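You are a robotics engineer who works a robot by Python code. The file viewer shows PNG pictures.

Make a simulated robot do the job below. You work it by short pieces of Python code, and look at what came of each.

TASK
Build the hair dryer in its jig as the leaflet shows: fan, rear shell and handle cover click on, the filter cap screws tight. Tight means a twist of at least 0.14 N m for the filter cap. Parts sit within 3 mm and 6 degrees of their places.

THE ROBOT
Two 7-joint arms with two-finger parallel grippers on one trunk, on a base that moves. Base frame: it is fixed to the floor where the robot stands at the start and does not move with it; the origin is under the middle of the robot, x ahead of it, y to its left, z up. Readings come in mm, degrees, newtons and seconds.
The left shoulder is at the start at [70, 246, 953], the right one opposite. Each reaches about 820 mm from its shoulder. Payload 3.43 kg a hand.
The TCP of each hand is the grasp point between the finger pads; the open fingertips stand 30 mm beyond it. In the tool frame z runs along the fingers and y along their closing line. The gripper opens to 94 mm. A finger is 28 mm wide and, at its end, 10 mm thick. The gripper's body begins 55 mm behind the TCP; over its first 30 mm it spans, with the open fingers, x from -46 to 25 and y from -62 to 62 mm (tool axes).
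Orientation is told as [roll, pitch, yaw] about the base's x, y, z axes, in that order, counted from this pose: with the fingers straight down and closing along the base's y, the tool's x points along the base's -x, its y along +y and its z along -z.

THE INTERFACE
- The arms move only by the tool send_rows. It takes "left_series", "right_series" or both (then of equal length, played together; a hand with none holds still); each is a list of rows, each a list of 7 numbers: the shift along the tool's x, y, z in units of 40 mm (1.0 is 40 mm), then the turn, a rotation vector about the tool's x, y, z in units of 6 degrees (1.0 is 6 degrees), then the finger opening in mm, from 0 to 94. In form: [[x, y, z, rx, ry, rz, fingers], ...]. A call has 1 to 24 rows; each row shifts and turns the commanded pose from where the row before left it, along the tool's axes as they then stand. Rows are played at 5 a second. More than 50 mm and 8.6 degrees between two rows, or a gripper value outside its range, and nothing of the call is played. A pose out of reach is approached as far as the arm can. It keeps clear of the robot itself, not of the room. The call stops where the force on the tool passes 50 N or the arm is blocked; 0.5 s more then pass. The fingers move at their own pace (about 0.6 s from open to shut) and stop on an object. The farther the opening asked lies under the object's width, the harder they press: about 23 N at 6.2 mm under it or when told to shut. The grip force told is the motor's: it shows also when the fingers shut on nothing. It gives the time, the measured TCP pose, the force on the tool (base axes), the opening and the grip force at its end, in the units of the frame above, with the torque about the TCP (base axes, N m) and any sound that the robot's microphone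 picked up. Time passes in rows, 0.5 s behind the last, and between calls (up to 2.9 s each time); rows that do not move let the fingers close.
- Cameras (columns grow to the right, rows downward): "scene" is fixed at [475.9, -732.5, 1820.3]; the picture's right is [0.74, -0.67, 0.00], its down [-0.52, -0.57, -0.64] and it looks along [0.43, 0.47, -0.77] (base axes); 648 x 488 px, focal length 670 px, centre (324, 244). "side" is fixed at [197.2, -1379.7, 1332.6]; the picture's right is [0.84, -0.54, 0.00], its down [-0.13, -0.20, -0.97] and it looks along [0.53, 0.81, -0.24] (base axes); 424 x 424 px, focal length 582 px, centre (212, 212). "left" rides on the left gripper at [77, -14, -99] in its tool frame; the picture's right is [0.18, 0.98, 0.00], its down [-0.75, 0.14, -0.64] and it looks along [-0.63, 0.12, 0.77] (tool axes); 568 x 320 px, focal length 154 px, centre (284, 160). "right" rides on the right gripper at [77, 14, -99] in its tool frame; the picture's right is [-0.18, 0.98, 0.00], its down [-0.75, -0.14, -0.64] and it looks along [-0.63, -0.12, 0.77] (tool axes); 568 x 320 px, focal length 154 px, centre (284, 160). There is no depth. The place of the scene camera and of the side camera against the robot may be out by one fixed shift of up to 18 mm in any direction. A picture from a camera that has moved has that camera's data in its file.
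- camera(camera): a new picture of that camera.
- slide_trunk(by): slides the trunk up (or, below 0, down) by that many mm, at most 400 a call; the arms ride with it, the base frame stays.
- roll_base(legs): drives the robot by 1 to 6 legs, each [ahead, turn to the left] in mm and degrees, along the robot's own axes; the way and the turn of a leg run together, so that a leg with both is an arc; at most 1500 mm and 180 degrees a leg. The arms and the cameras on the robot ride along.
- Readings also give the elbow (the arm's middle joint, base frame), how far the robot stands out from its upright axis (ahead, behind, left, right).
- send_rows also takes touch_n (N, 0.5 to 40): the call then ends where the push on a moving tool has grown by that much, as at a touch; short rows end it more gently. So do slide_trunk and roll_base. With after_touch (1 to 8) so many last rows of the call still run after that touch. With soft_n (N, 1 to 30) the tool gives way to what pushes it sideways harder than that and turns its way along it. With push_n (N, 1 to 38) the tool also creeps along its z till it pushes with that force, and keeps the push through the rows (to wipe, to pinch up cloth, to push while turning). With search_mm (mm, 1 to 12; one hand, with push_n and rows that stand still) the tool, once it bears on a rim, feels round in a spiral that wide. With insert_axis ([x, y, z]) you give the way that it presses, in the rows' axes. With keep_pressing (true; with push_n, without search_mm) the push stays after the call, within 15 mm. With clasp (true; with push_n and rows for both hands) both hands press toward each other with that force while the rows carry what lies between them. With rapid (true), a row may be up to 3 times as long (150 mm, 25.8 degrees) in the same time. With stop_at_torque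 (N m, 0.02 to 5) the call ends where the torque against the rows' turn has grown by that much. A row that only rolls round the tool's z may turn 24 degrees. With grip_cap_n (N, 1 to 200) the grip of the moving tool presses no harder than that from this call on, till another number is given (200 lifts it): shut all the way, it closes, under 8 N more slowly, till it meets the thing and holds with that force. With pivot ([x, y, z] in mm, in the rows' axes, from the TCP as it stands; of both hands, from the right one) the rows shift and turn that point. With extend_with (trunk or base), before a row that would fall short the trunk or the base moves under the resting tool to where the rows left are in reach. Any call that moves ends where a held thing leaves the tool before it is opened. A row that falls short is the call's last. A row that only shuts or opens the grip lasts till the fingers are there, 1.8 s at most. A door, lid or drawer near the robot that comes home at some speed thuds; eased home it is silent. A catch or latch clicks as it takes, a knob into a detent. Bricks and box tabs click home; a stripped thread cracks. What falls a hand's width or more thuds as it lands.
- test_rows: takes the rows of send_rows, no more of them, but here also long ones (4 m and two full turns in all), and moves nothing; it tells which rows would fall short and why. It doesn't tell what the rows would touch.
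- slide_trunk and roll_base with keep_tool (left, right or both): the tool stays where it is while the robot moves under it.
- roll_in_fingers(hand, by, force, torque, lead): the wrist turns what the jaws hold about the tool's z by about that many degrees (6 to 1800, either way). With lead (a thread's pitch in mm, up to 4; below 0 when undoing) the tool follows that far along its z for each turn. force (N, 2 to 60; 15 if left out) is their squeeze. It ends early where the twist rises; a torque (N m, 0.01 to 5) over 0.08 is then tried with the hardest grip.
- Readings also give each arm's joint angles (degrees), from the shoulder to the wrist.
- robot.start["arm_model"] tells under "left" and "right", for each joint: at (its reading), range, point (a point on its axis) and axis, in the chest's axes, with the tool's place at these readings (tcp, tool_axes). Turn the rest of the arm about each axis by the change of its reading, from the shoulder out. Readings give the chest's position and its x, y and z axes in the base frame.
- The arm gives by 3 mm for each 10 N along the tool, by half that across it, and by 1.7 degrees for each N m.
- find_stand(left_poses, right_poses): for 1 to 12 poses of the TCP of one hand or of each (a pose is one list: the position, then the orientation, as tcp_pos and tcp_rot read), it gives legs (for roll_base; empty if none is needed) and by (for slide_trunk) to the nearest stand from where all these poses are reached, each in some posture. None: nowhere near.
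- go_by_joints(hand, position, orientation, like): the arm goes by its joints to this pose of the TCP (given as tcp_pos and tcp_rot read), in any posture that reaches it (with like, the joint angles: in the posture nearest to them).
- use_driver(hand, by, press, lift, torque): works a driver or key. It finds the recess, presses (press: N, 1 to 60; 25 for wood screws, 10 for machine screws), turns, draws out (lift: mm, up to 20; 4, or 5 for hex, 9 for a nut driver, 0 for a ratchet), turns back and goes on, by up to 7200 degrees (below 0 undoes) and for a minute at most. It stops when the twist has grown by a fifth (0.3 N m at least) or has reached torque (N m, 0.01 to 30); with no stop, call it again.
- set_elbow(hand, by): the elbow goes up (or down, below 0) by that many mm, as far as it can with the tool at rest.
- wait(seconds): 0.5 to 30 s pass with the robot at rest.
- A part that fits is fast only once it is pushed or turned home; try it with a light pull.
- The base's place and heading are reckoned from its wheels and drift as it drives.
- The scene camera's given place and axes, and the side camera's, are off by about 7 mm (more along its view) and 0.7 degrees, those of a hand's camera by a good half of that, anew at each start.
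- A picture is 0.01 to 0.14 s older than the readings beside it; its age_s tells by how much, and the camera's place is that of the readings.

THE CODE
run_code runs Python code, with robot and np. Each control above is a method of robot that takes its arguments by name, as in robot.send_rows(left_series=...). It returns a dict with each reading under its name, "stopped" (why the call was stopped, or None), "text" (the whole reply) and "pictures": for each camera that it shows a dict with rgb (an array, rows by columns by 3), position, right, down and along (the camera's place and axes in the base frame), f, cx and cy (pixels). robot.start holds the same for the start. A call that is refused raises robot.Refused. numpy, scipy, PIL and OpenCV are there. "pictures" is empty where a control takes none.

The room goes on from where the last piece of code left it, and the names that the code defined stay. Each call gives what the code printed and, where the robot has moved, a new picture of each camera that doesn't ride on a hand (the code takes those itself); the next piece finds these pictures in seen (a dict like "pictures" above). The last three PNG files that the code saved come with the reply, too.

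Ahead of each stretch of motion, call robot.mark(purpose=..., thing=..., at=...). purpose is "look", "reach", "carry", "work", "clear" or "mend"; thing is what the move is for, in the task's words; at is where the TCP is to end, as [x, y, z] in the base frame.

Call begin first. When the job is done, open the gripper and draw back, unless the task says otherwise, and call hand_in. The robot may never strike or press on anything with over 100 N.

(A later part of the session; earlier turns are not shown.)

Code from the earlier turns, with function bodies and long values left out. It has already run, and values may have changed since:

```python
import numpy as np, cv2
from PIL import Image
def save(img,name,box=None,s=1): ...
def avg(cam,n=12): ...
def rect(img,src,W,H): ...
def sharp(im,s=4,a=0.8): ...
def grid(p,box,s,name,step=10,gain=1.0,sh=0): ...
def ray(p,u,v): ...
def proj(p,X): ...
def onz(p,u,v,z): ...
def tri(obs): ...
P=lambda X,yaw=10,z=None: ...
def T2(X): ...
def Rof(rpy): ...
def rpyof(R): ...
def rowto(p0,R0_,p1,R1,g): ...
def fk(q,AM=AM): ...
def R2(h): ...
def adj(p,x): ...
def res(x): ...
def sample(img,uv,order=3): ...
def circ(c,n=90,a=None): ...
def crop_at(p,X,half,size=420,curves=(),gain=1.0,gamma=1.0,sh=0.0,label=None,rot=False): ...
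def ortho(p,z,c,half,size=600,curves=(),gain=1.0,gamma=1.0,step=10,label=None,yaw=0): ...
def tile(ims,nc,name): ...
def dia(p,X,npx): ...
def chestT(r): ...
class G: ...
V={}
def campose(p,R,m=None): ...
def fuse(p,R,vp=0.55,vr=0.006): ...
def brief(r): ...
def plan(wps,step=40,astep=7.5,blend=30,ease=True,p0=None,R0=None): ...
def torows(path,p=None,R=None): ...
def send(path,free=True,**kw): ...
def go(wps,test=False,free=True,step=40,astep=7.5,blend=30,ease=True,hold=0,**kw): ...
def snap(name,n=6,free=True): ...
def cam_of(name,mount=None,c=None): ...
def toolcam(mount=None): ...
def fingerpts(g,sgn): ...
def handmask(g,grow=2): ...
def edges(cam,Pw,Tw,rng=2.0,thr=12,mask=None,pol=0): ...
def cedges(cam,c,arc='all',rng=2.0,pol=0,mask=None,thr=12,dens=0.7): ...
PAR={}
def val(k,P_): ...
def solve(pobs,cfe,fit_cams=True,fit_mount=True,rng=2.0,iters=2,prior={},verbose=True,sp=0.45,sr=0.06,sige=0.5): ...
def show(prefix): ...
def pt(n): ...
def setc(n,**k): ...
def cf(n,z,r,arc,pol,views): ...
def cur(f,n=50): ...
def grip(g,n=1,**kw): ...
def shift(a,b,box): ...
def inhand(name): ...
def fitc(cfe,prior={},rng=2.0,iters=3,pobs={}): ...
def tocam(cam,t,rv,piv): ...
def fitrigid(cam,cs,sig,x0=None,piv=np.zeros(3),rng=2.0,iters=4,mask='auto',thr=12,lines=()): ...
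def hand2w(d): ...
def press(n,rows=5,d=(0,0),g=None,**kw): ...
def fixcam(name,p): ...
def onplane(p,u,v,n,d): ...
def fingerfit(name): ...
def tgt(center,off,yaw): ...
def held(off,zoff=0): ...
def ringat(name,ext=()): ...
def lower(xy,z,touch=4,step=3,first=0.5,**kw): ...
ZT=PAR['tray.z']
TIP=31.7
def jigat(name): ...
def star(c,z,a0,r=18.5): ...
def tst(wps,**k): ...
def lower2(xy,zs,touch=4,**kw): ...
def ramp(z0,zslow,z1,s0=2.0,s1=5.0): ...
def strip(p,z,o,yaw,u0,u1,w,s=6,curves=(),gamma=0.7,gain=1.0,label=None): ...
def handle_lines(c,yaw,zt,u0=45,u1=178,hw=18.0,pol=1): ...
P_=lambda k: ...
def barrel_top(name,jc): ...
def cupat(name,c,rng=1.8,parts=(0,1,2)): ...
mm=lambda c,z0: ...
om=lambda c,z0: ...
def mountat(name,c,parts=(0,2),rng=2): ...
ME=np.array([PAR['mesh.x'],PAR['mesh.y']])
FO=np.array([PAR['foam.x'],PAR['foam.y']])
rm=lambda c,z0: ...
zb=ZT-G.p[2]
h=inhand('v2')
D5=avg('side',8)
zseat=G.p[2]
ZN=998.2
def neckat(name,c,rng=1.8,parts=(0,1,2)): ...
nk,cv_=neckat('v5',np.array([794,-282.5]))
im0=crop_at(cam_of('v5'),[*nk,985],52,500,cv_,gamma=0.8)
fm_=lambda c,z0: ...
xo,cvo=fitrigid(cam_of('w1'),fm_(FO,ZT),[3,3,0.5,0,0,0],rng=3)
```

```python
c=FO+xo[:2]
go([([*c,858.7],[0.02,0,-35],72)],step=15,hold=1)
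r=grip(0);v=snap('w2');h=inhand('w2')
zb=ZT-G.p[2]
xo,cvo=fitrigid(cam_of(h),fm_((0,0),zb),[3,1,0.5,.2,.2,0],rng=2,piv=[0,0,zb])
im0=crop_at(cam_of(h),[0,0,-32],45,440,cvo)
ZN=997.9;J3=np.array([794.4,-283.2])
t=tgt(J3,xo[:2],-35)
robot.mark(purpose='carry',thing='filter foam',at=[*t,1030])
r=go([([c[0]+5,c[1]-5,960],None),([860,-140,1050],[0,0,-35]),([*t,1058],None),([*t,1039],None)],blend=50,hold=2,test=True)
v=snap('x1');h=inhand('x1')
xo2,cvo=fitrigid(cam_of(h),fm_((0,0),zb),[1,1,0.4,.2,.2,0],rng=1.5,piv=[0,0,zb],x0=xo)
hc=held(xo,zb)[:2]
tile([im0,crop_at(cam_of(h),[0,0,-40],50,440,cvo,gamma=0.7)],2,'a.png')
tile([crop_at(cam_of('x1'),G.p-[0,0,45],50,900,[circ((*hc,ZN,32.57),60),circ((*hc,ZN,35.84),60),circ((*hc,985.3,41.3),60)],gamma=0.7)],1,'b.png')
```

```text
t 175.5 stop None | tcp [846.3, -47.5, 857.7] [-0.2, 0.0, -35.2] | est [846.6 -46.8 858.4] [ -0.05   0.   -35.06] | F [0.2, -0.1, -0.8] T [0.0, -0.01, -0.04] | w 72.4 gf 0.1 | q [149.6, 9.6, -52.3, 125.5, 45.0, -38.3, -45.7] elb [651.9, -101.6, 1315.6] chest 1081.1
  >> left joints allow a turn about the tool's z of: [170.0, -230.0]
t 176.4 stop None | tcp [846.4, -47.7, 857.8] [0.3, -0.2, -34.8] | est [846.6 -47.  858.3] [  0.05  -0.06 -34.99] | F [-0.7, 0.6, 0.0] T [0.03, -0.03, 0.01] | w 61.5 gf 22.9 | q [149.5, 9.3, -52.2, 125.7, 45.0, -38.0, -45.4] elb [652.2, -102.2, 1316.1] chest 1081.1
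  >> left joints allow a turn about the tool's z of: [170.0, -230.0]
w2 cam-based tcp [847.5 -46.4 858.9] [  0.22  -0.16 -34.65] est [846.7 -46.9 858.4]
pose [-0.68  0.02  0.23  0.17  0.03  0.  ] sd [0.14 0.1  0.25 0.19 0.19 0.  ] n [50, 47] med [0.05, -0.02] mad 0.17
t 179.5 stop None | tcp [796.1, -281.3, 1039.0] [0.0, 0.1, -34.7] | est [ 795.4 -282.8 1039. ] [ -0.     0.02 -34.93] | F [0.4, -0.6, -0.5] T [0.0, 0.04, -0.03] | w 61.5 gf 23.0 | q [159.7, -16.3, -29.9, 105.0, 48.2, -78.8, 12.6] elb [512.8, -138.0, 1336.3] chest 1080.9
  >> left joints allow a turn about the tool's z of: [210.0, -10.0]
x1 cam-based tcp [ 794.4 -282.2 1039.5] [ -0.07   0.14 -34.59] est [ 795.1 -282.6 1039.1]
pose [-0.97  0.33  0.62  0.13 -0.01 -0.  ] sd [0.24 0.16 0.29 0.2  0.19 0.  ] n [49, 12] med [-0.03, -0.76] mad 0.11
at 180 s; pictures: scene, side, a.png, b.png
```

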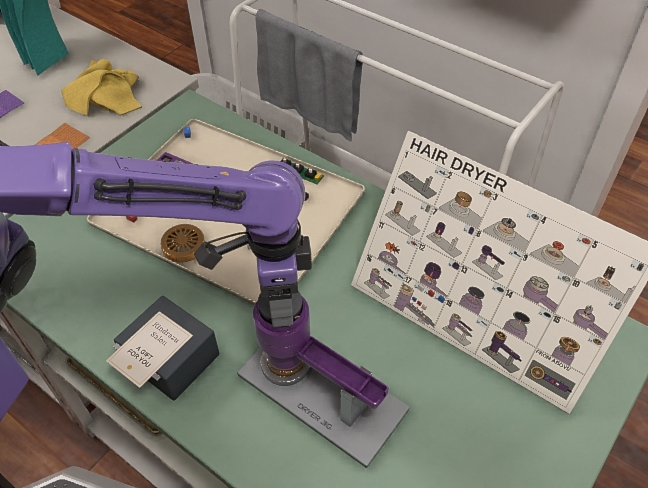

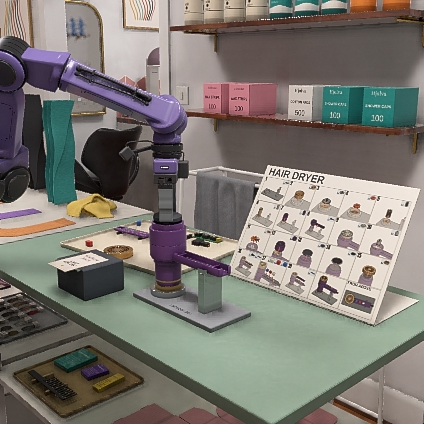

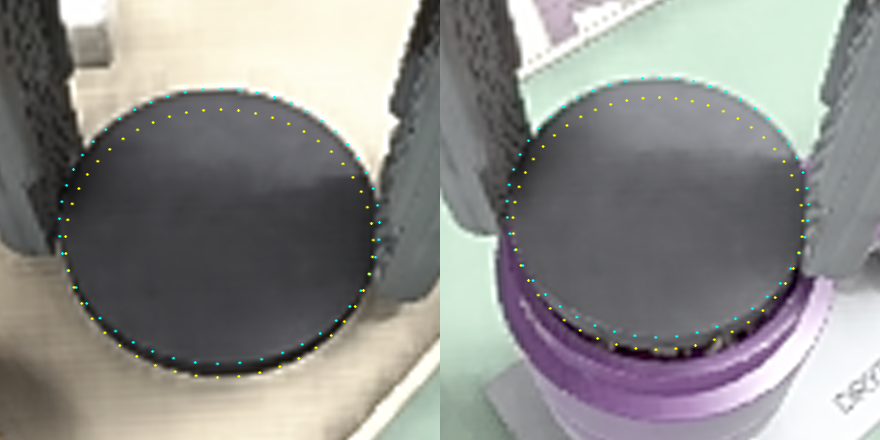

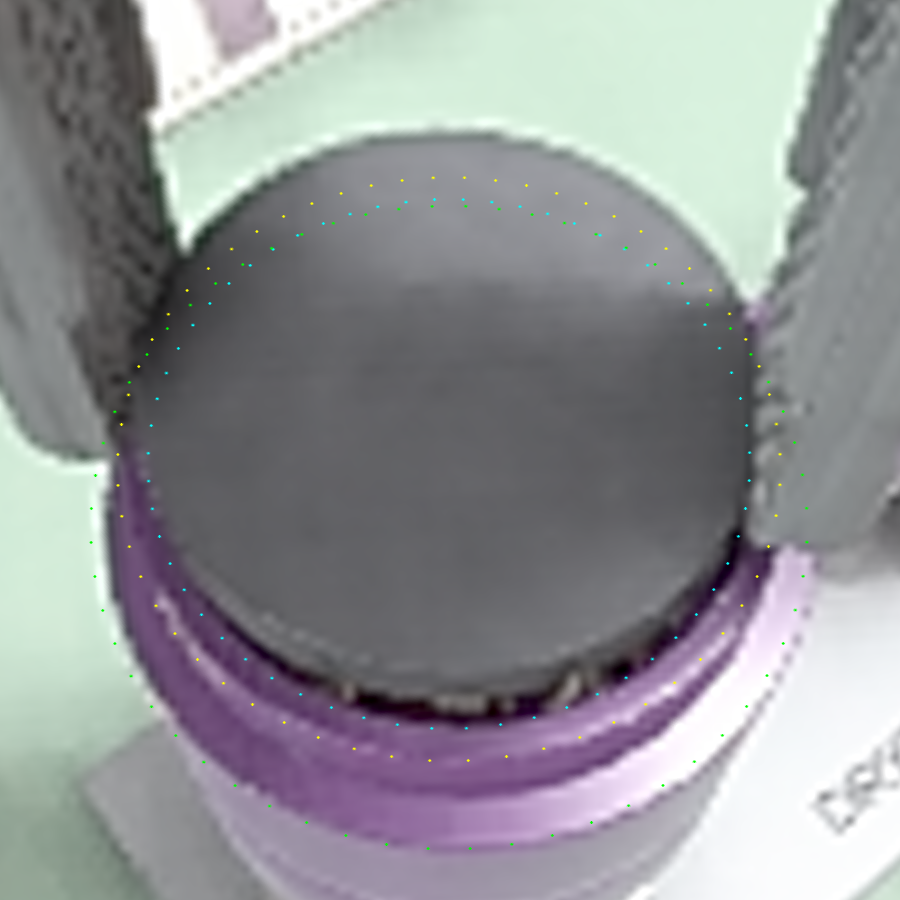

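```python
nk5,_=neckat('v5',nk)
setc('nk',ri=32.57,rn=35.84,rs=41.3)
fitc([(nk5[0],nk5[1],ZN,'nk.ri','near',0,['v5']),(nk5[0],nk5[1],985.3,'nk.rn','near',1,['v5']),(nk5[0],nk5[1],985.3,'nk.rs','near',0,['v5'])],rng=1.5)
def necknear(name,c,rng=2.0,parts=(0,1,2)):
    m=[((*c,ZN,PAR['nk.ri']),'near',0),((*c,985.3,PAR['nk.rn']),'near',1),((*c,985.3,PAR['nk.rs']),'near',0)]
    x,cv_=fitrigid(cam_of(name),[m[i] for i in parts],[2,2,0.3,0,0,0],rng=rng);return c+x[:2],cv_
print(necknear('v5',nk5)[0]-nk5)
g0=hc+hand2w([0.3,-1.2]);n1,cv_=necknear('x1',g0,1.3);print('err',n1-hc,'hand',R2(35)@(n1-hc))
tile([crop_at(cam_of('x1'),G.p-[0,0,45],50,700,cv_,gamma=0.7)],1,'b.png')
```

```text
pose [ 0.02 -0.01 -0.09 -0.    0.   -0.  ] sd [0.1  0.08 0.15 0.   0.   0.  ] n [77, 47, 65] med [0.02, 0.04, -0.05] mad 0.11
{'nk.ri': (32.57, 0.06), 'nk.rn': (36.35, 0.08), 'nk.rs': (41.56, 0.07)} n 115 med 0.16
pose [ 0.05  0.1  -0.03  0.    0.    0.  ] sd [0.09 0.09 0.28 0.   0.   0.  ] n [48, 28, 39] med [0.0, -0.07, 0.02] mad 0.17
[0.05 0.1 ]
pose [ 0.18 -0.09 -0.14  0.    0.   -0.  ] sd [0.09 0.11 0.29 0.   0.   0.  ] n [41, 27, 41] med [-0.02, -0.04, 0.16] mad 0.15
err [-0.26 -1.24] hand [ 0.5  -1.17]
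at 180 s; pictures: b.png
```

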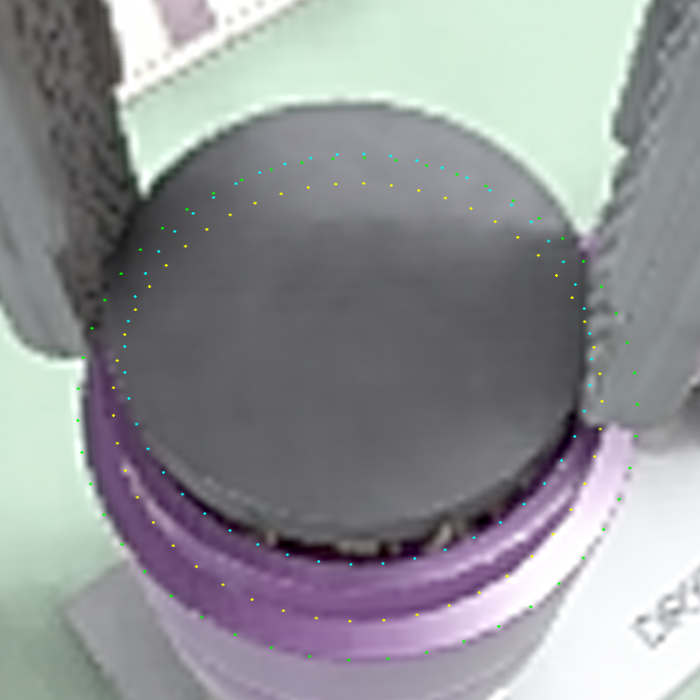

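```python
r=lower2(G.p[:2]+[-0.3,-1.2],ramp(G.p[2],1020,1026,1.6,2),touch=2.5)
v=snap('x2',free=False);h=inhand('x2')
xo2,cvo=fitrigid(cam_of(h),fm_((0,0),zb)[:1],[1,1,0.4,.2,.2,0],rng=1.5,piv=[0,0,zb],x0=xo)
hc=held(xo,zb)[:2];n1,cv_=necknear('x2',hc,1.3,parts=(1,2));print('err hand',R2(35)@(n1-hc),'bottom',G.p[2]+zb)
D5=avg('side',8);tile([crop_at(cam_of('x2'),G.p-[0,0,35],48,600,[],gamma=0.7),crop_at(fixcam('D',D5),[795,-283,995],55,600,[],gain=1.4)],2,'a.png')
```

```text
t 181.7 stop stopped in row 9 (left hand): the force on the tool changed by as much as was asked; the commanded pose now lies on the row's line, as far along as the tool got | tcp [795.3, -283.6, 1028.2] [0.0, 0.1, -34.7] | est [ 795.3 -283.6 1028.2] [  0.    0.1 -34.7] | F [0.1, 0.7, 0.2] T [-0.02, -0.03, 0.01] | w 61.5 gf 23.0 | q [160.1, -13.9, -27.5, 105.5, 44.6, -75.8, 13.7] elb [521.2, -127.9, 1341.3] chest 1081.7
  >> left joints allow a turn about the tool's z of: [270.0, -30.0]
  >> stopped in row 9 (left hand): the force on the tool changed by as much as was asked; the commanded pose now lies on the row's line, as far along as the tool got
x2 cam-based tcp [ 794.9 -283.3 1029.9] [ -0.03   0.1  -34.57] est [ 795.3 -283.6 1028.2]
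pose [-0.36 -0.34  0.46  0.17  0.07  0.  ] sd [0.36 0.21 0.37 0.2  0.2  0.  ] n [49] med [-0.05] mad 0.18
pose [-0.47  0.44 -0.13  0.    0.    0.  ] sd [0.09 0.13 0.29 0.   0.   0.  ] n [32, 41] med [-0.13, 0.09] mad 0.17
err hand [-0.64  0.09] bottom 993.0998518905502
at 182 s; pictures: scene, side, a.png
```

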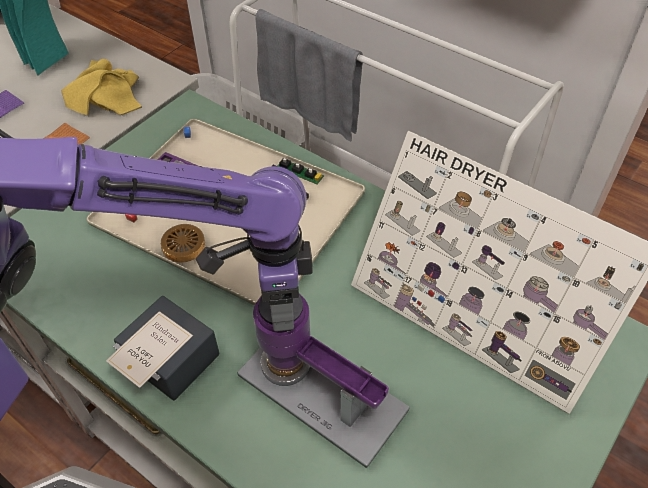

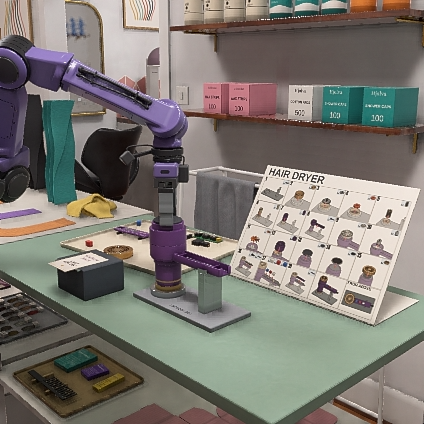

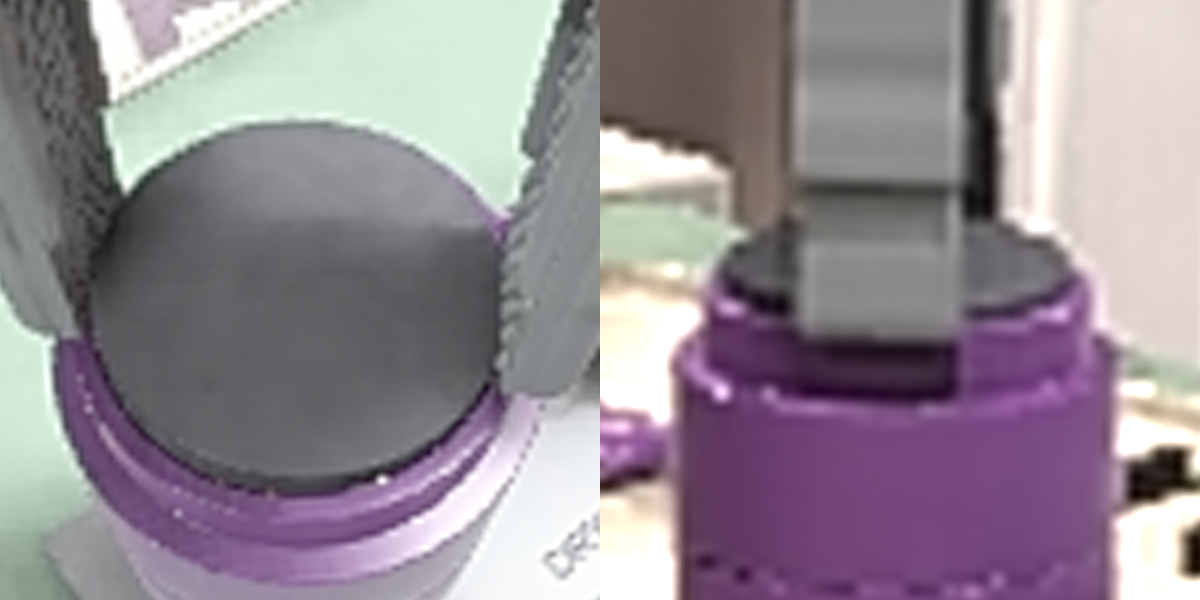

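```python
import inspect
print(G.p, G.g, rpyof(G.R))
print(list(V.keys()))
```

```text
[ 795.3 -283.6 1028.2] 0 [  0.    0.1 -34.7]
['a0', 'a1', 'a2', 'a3', 'tool', 'a4', 'a4b', 'a5', 'b1', 'hb1', 'ha5', 'b2', 'hb2', 'b3', 'b4', 'b5', 'c1', 'c2', 'c3', 'hc3', 'hc1', 'hc2', 'd1', 'hd1', 'd2', 'd3', 'e1', 'e2', 'he2', 'f1', 'hf1', 'f2', 'hf2', 'f3', 'g1', 'g2', 'hg2', 'h1', 'hh1', 'h2', 'hh2', 'h3', 'hh3', 'i1', 'i2', 'hi2', 'j1', 'hj1', 'j2', 'hj2', 'j3', 'k1', 'k2', 'hk2', 'l1', 'hl1', 'l2', 'hl2', 'l3', 'hl3', 'l4', 'm1', 'm2', 'hm2', 'n1', 'hn1', 'n2', 'hn2', 'n3', 'o1', 'o2', 'ho2', 'p1', 'hp1', 'p2', 'hp2', 'p3', 'q1', 'q2', 'hq2', 'r1', 'hr1', 'r2', 'hr2', 'r3', 'hr3', 's1', 's2', 'hs2', 't1', 'ht1', 't2', 'ht2', 't3', 't4', 'ht3', 'ht4', 't5', 'ht5', 't6', 'u1', 'u2', 'hu2', 'v1', 'hv1', 'v2', 'hv2', 'v3', 'v4', 'hv3', 'hv4', 'v5', 'w1', 'w2', 'hw2', 'x1', 'hx1', 'x2', 'hx2']
at 182 s; pictures: none, as the robot has not moved
```

```python
robot.mark(purpose='clear',thing='foam',at=[795.3,-283.6,1028.2])
send([(G.p.copy(),G.R.copy(),74)]*2,free=False)
snap('x3',free=False)
Image.fromarray(np.asarray(V['x3']['rgb']).astype(np.uint8)).resize((1136,640),Image.BICUBIC).save('a.png')
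S=fixcam('S',avg('scene',8));D=fixcam('D',avg('side',8))
tile([crop_at(cam_of('x3'),[794.4,-283.2,995],55,500,gamma=0.7),crop_at(cam_of('S'),[794.4,-283.2,995],70,500,gamma=0.7),crop_at(cam_of('D'),[794.4,-283.2,995],70,500,gamma=0.7)],3,'b.png')
```

```text
t 182.5 stop None | tcp [795.3, -283.7, 1028.1] [0.0, 0.1, -34.7] | est [ 795.3 -283.6 1028.2] [  0.    0.1 -34.7] | F [-1.0, -0.7, 0.0] T [-0.01, 0.0, -0.02] | w 73.8 gf 0.1 | q [160.1, -13.9, -27.5, 105.6, 44.6, -75.8, 13.7] elb [521.2, -127.9, 1341.3] chest 1081.7
  >> left joints allow a turn about the tool's z of: [270.0, -30.0]
x3 cam-based tcp [ 795.  -283.4 1029.8] [ -0.03   0.1  -34.57] est [ 795.3 -283.6 1028.2]
at 183 s; pictures: scene, side, a.png, b.png
```

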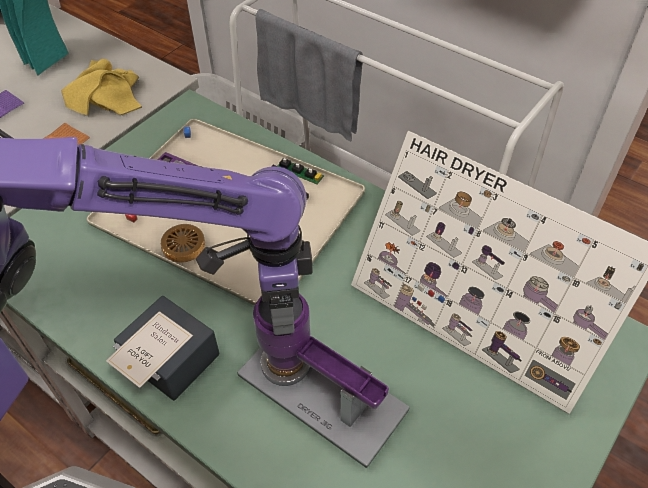

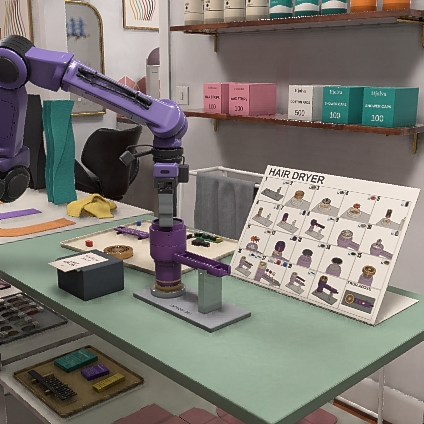

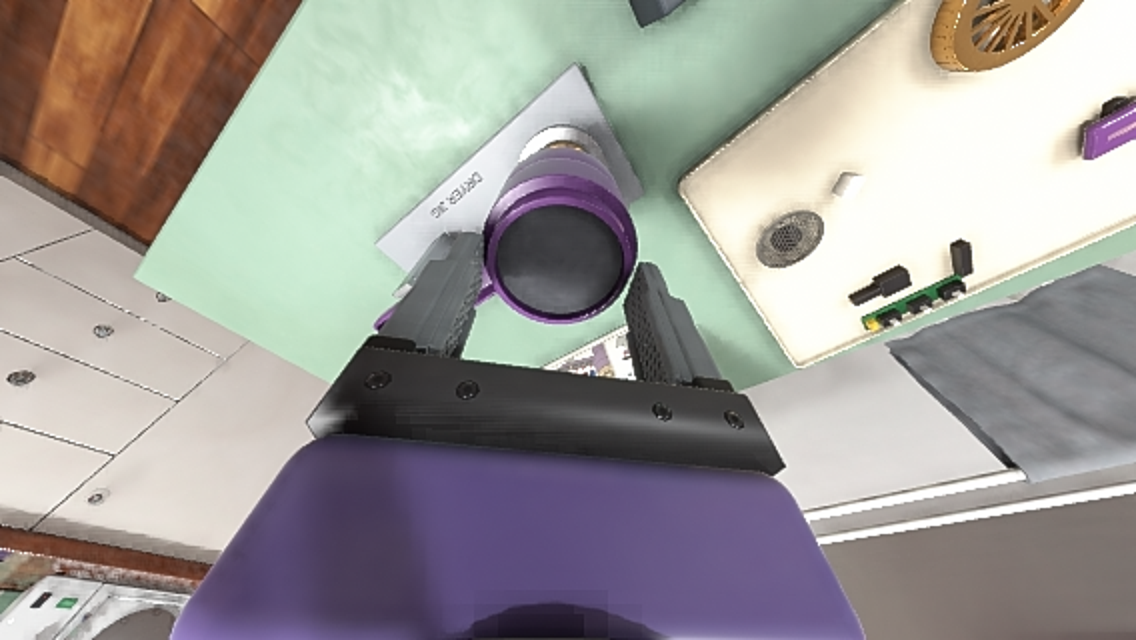

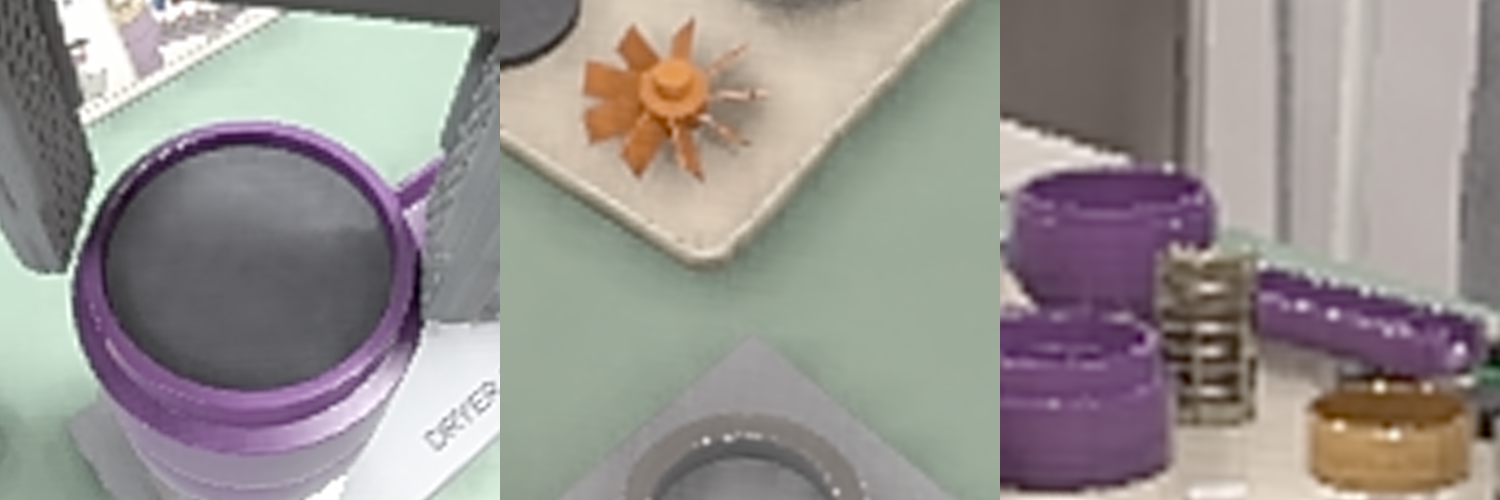

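```python
c=np.array([794.8,-283.4])
cn,cv=neckat('x3',c,parts=(0,1,2,3))
print(cn)
cam=cam_of('x3')
for z in (992.5,):
    x,cv2_=fitrigid(cam,[((*cn,z,31.6),'far',0)],[0.5,0.5,3,0,0,0],rng=1.5)
tile([crop_at(cam,[794.4,-283.2,995],45,600,gamma=0.6,curves=cv+cv2_),crop_at(cam,[794.4,-283.2,995],45,600,gamma=0.6),crop_at(D,[794.4,-283.2,995],60,600,gamma=0.7)],3,'b.png')
ims=[crop_at(cam_of(n),[946.9,-92.6,830],45,450,gamma=0.8,label=n) for n in ['a3','a4','g1','g2','w1','w2','x3']]+[crop_at(D,[946.9,-92.6,830],45,450)]
tile(ims,4,'a.png')
for n in ['a3','a4','g1','g2','w1','w2','x3']: print(n,cam_of(n)['position'].round(0))
```

```text
pose [-0.63  0.44 -1.67  0.    0.    0.  ] sd [0.08 0.07 0.15 0.   0.   0.  ] n [83, 48, 61, 41] med [0.1, 0.1, -0.01, -0.02] mad 0.11
[ 794.17 -282.96]
pose [-0.41  0.17 -0.25 -0.   -0.    0.  ] sd [0.32 0.2  0.43 0.   0.   0.  ] n [71] med [-0.01] mad 0.09
a3 [ 919.    4. 1038.]
a4 [923.   8. 969.]
g1 [ 891.   92. 1035.]
g2 [891.  90. 996.]
w1 [774.  -9. 993.]
w2 [775. -10. 962.]
x3 [ 723. -247. 1132.]
at 183 s; pictures: b.png, a.png
```

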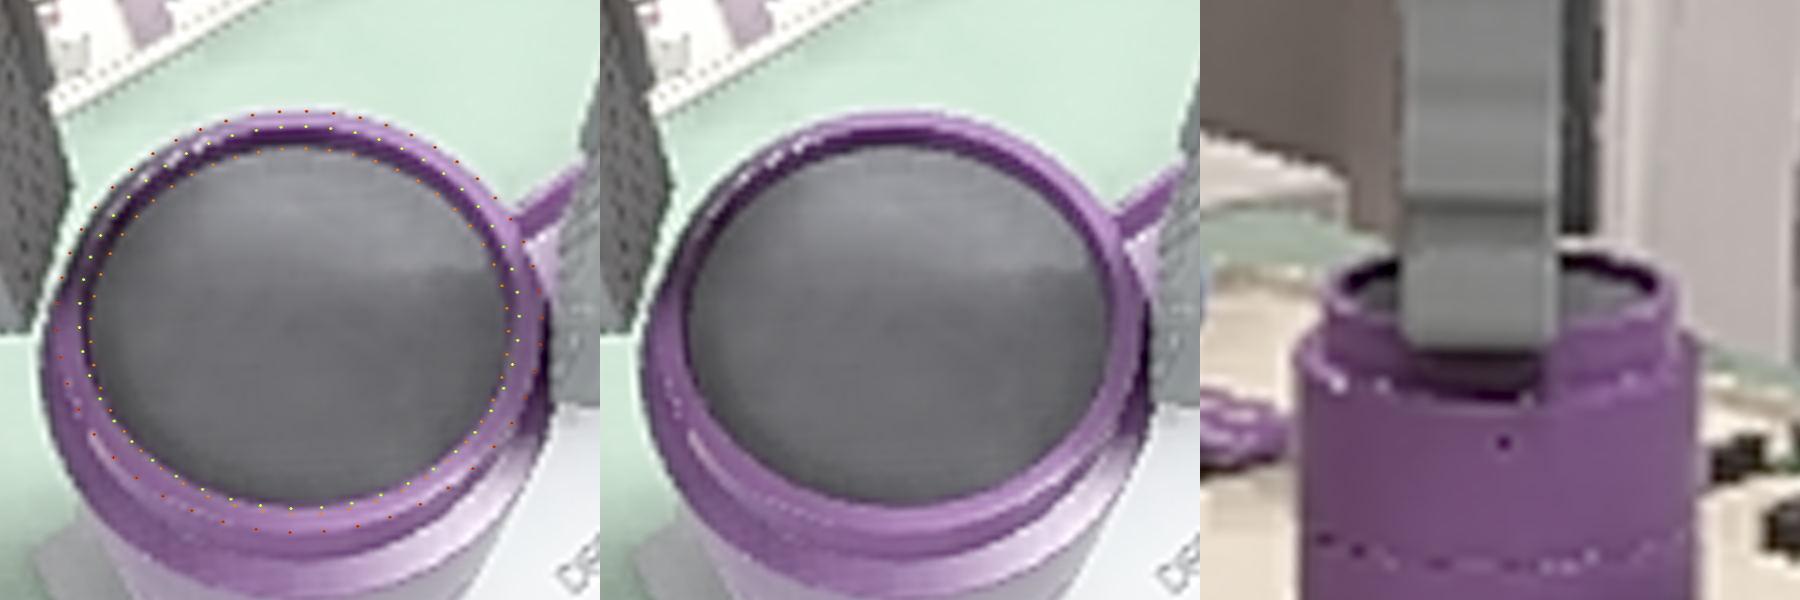

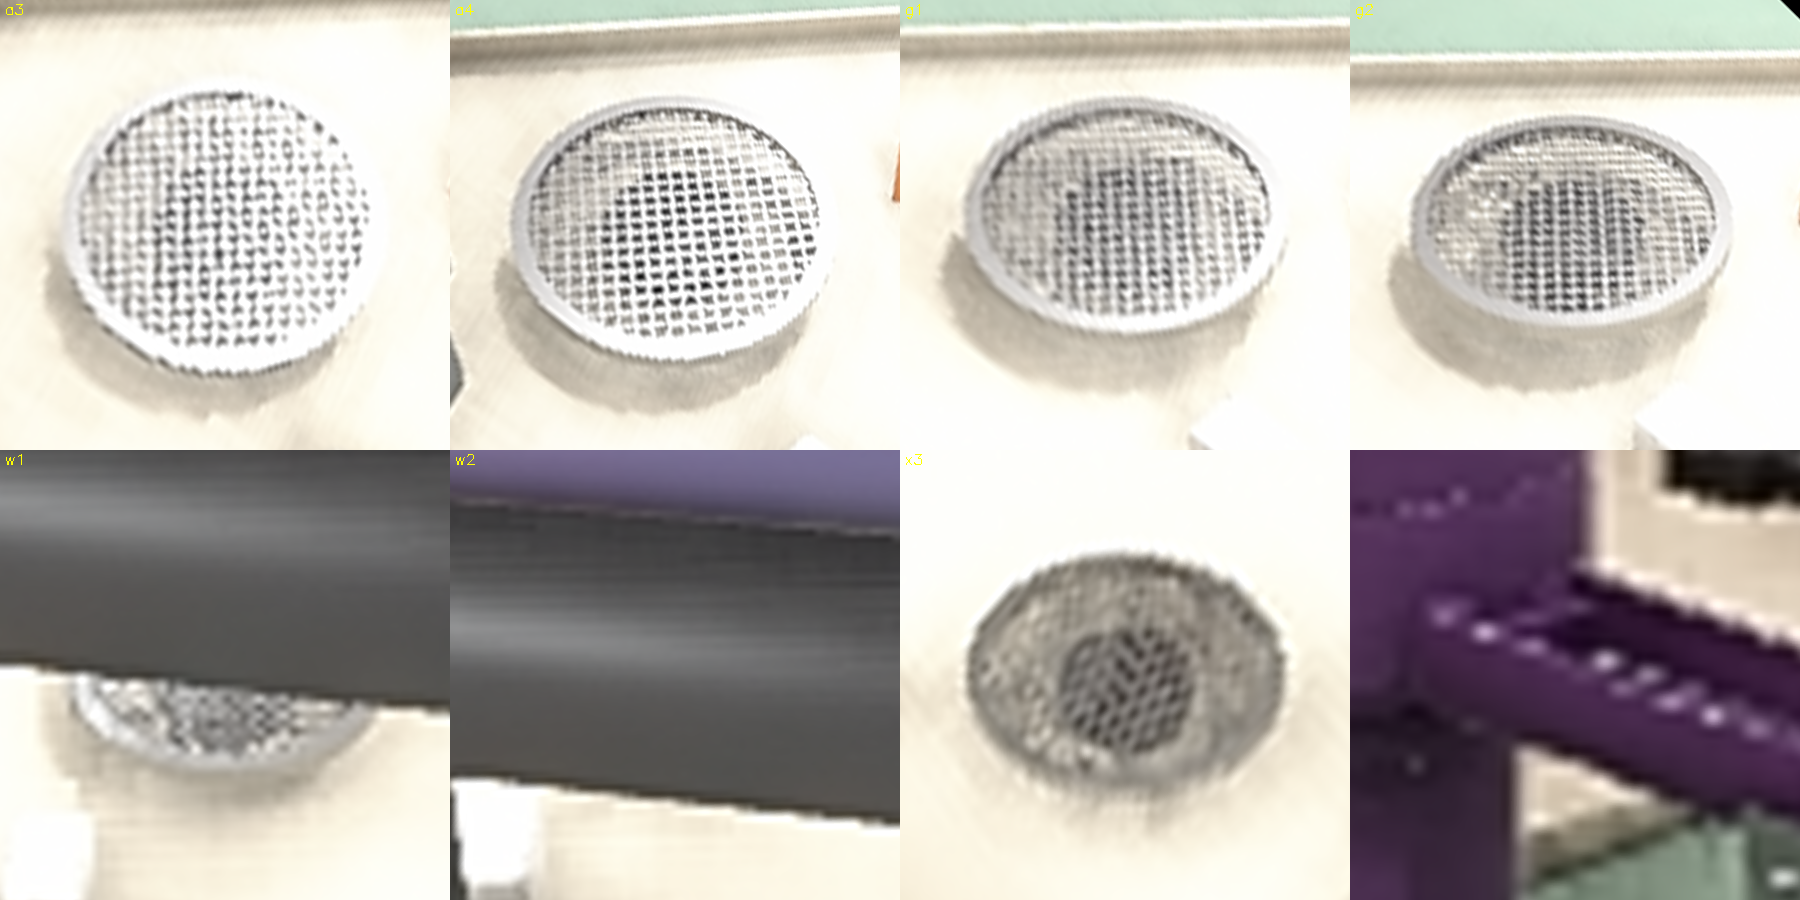

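```python
tile([ortho(cam_of(n),ZT+8,ME,90,600,label=n) for n in ['a3','g2','x3']],3,'a.png')
print(ME, TIP)
print({k:round(float(v),2) for k,v in PAR.items() if k.startswith('me') or k.startswith('fo') or k.startswith('cp') or k.startswith('nk')})
```

```text
[947.21 -92.37] 31.7
{'foam.x': 846.65, 'foam.y': -46.22, 'foam.z1': 830.27, 'foam.r': 31.76, 'mesh.x': 947.21, 'mesh.y': -92.37, 'mesh.z1': 832.22, 'mesh.r': 32.33, 'nk.ri': 32.57, 'nk.rn': 36.35, 'nk.rs': 41.56}
at 183 s; pictures: a.png
```

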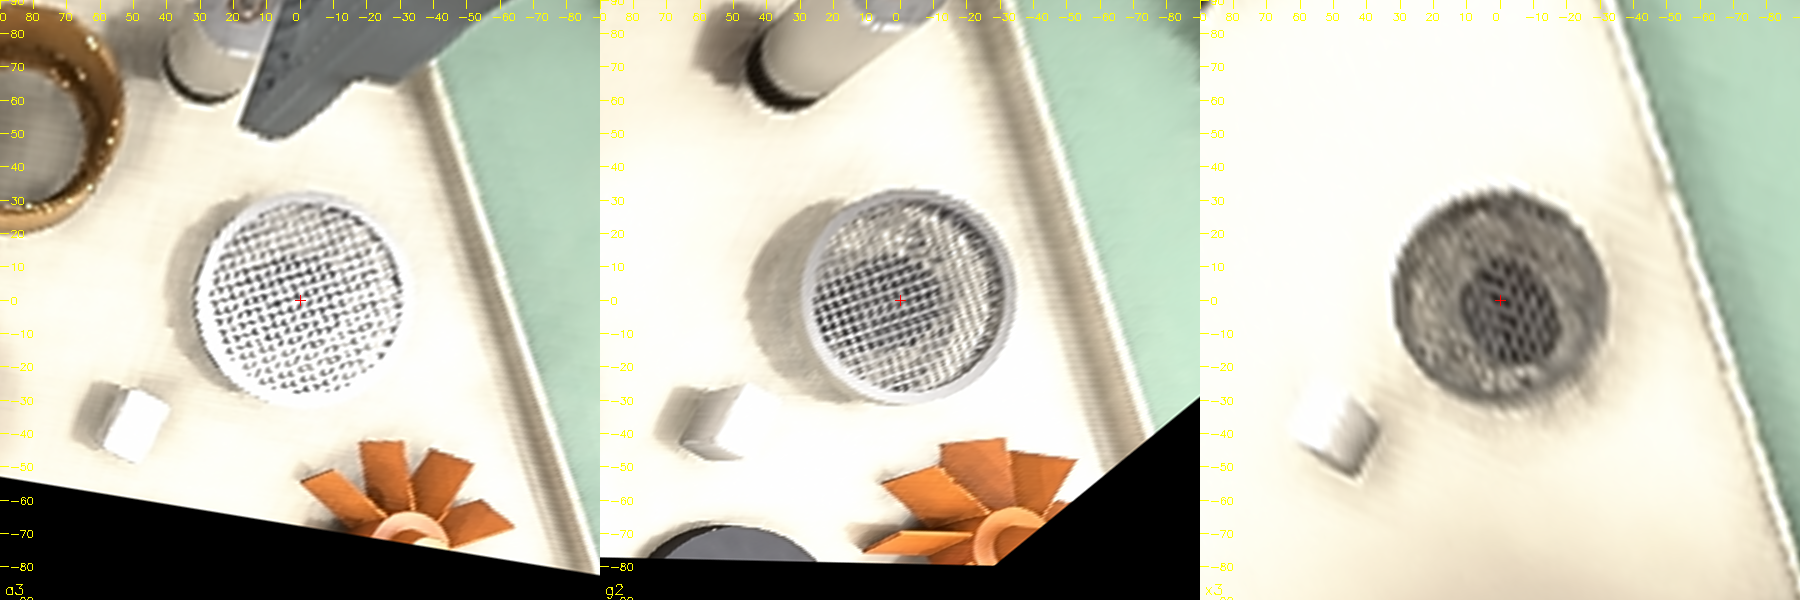

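```python
robot.mark(purpose='reach',thing='mesh',at=[947.1,-92.5,862])
r=go([([796,-283,1052],None,76),([900,-160,1035],None,76),([947.1,-92.5,930],None,76),([947.1,-92.5,880],None,76)],test=True,hold=2,blend=35)
snap('y1')
cam=cam_of('y1')
tile([crop_at(cam,[947,-92.5,832],50,700,gamma=1.0),ortho(cam,833,ME,50,700)],2,'a.png')
```

```text
t 185.4 stop None | tcp [947.5, -93.4, 881.3] [0.3, 0.3, -34.8] | est [947.3 -93.  880.8] [  0.16   0.21 -34.75] | F [0.8, -0.4, -0.3] T [-0.01, 0.02, 0.0] | w 75.8 gf 0.1 | q [147.2, 20.2, -45.3, 100.4, 28.1, -51.1, -19.2] elb [693.0, -79.4, 1290.4] chest 1081.8
  >> left joints allow a turn about the tool's z of: [190.0, -210.0]
y1 cam-based tcp [947.1 -91.7 882.1] [  0.2    0.27 -34.64] est [947.2 -92.5 881.3]
at 185 s; pictures: scene, side, a.png
```

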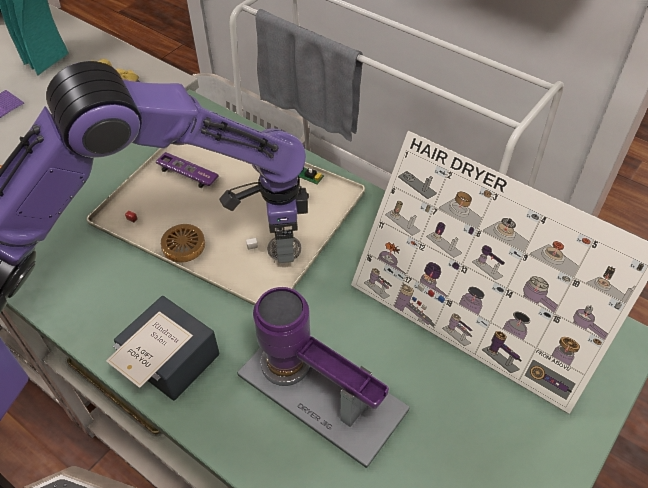

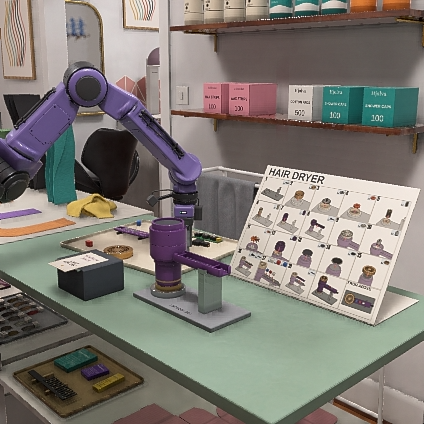

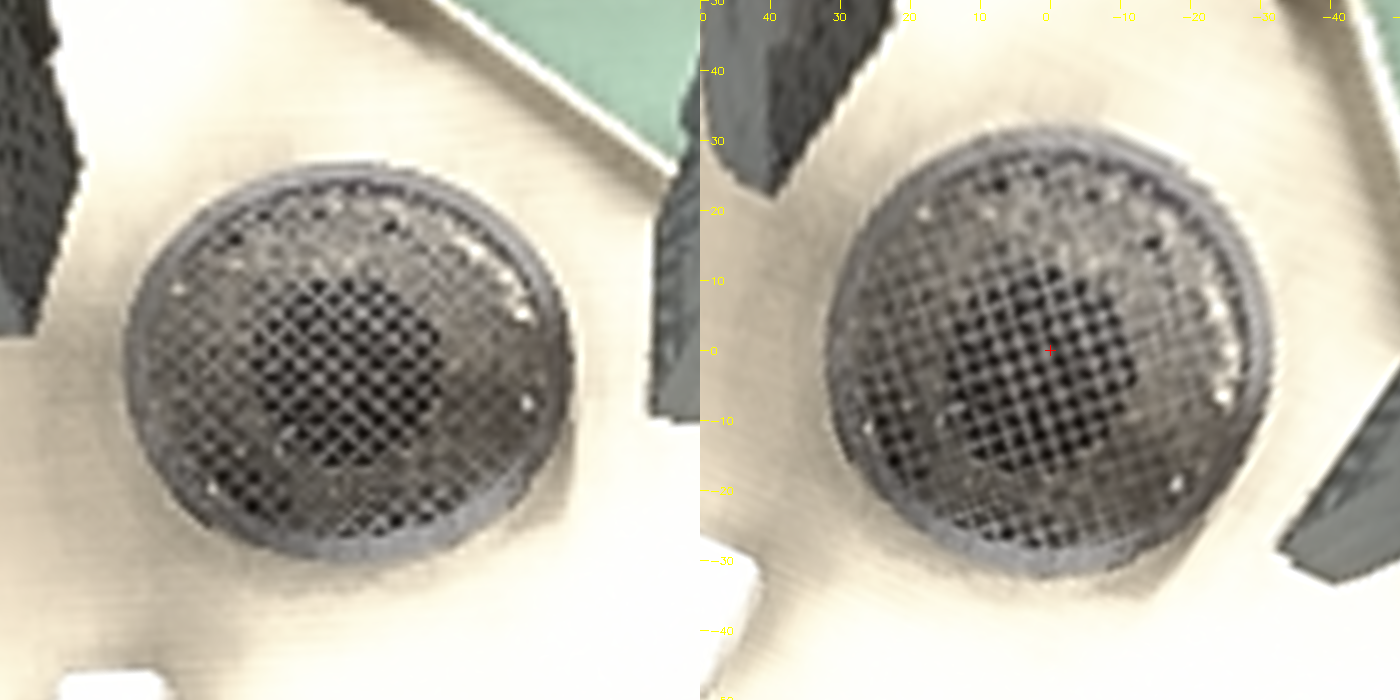

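```python
PAR.update({'me.x':947.1,'me.y':-92.5,'me.z1':833.5,'me.z0':831.5,'me.r':31.7})
vs=['y1','x3','g2','g1','a4']
cfe=[('me.x','me.y','me.z1','me.r','far',0,vs),('me.x','me.y','me.z0','me.r','near',0,['y1','x3','g2'])]
fitc(cfe,rng=1.5)
cur=lambda:[circ((PAR['me.x'],PAR['me.y'],PAR[z],PAR['me.r']),50) for z in('me.z1','me.z0')]
tile([crop_at(cam_of(n),[947,-92.5,832],40,500,curves=cur(),label=n) for n in vs]+[crop_at(seen['scene'] if False else fixcam('S',avg('scene',4)),[947,-92.5,832],40,500,curves=cur())],3,'a.png')
```

```text
{'me.r': (32.05, 0.07), 'me.x': (947.34, 0.06), 'me.y': (-92.51, 0.09), 'me.z0': (833.62, 0.17), 'me.z1': (833.13, 0.14)} n 395 med 0.29
at 185 s; pictures: a.png
```

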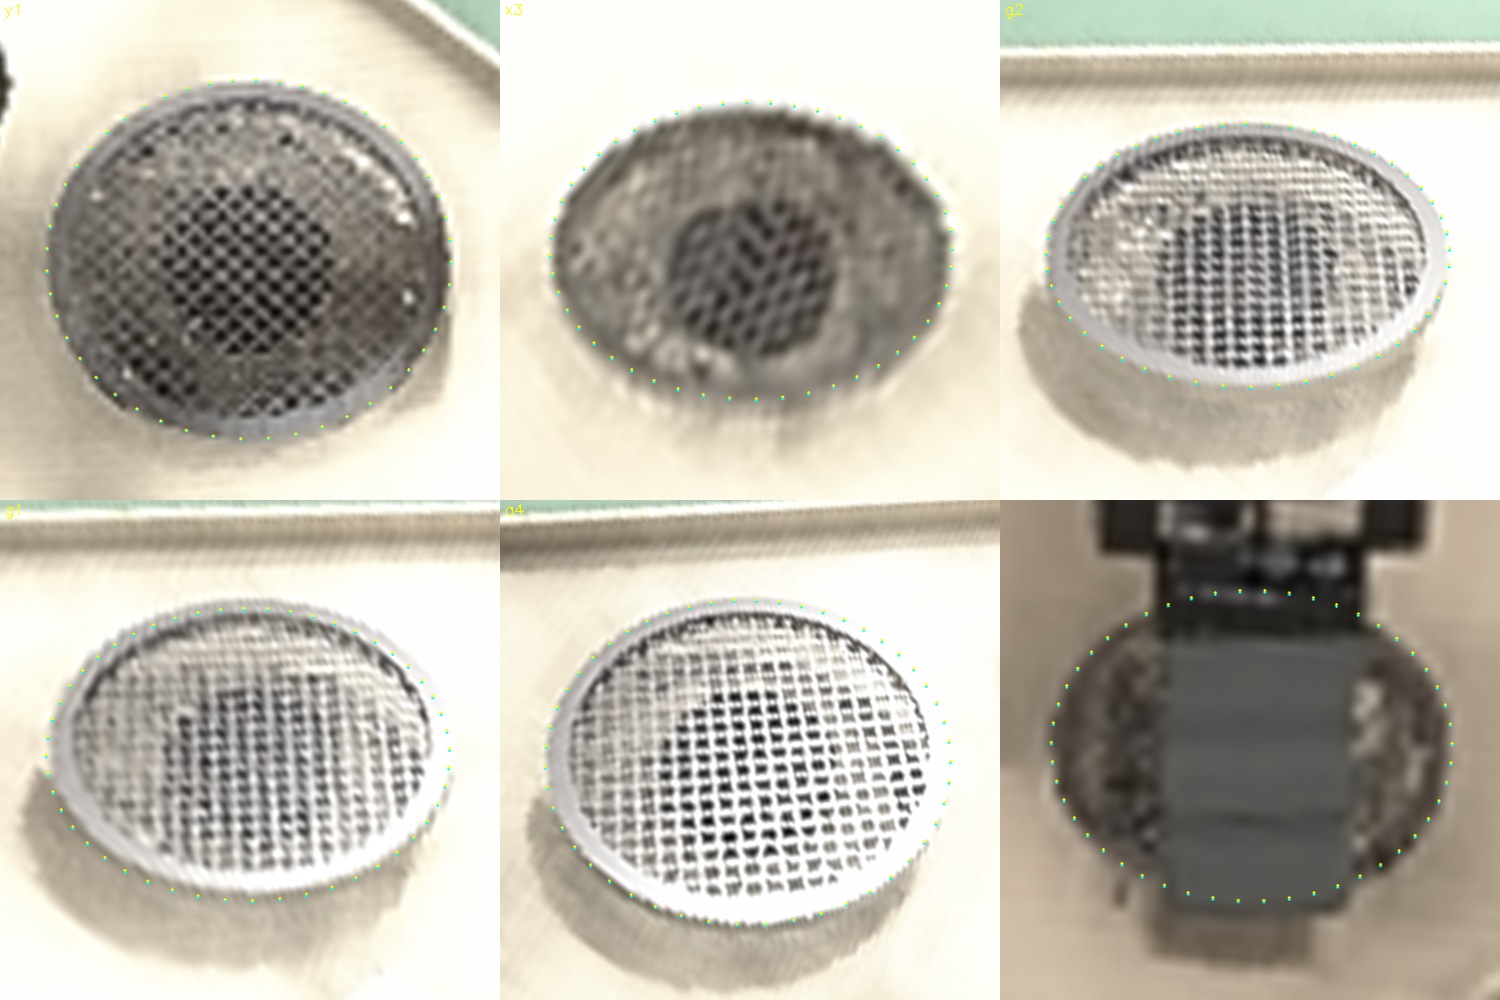

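```python
ME=np.array([947.3,-92.5])
go([(np.r_[ME,862.6],[0,0,-34.7],72)],hold=1)
grip(0)
snap('y2',free=False)
h=inhand('y2');cam=cam_of(h)
x,cv=fitrigid(cam,[((0,0,-28.5,31.9),'far',0),((0,0,-30,31.9),'near',0)],[2,0.5,2,0,0,0],rng=2)
tile([crop_at(cam,[0,0,-29],45,700,curves=cv),crop_at(cam,[0,0,-29],45,700,gamma=0.7)],2,'a.png')
```

```text
t 186.3 stop None | tcp [948.1, -93.2, 863.4] [-0.3, -0.3, -34.6] | est [947.5 -92.7 862.8] [ -0.09  -0.09 -34.67] | F [-0.2, -0.1, 0.3] T [-0.04, -0.01, 0.05] | w 71.3 gf 0.1 | q [145.8, 22.4, -44.2, 100.4, 27.7, -47.9, -20.9] elb [704.0, -75.7, 1284.5] chest 1082.2
  >> left joints allow a turn about the tool's z of: [190.0, -210.0]
t 187.2 stop None | tcp [946.9, -92.7, 861.6] [-0.4, -0.3, -34.6] | est [947.4 -92.7 862.5] [ -0.18  -0.15 -34.65] | F [0.2, -0.2, -1.1] T [0.0, 0.01, 0.02] | w 62.5 gf 22.9 | q [145.7, 22.5, -44.2, 100.4, 27.7, -47.9, -20.8] elb [704.0, -75.7, 1284.5] chest 1082.3
  >> left joints allow a turn about the tool's z of: [190.0, -210.0]
y2 cam-based tcp [947.2 -92.3 861.5] [ -0.32  -0.28 -34.63] est [947.4 -92.7 862.5]
pose [-0.04 -0.07 -0.13  0.    0.   -0.  ] sd [0.17 0.1  0.26 0.   0.   0.  ] n [53, 41] med [0.02, -0.03] mad 0.1
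at 187 s; pictures: scene, side, a.png
```

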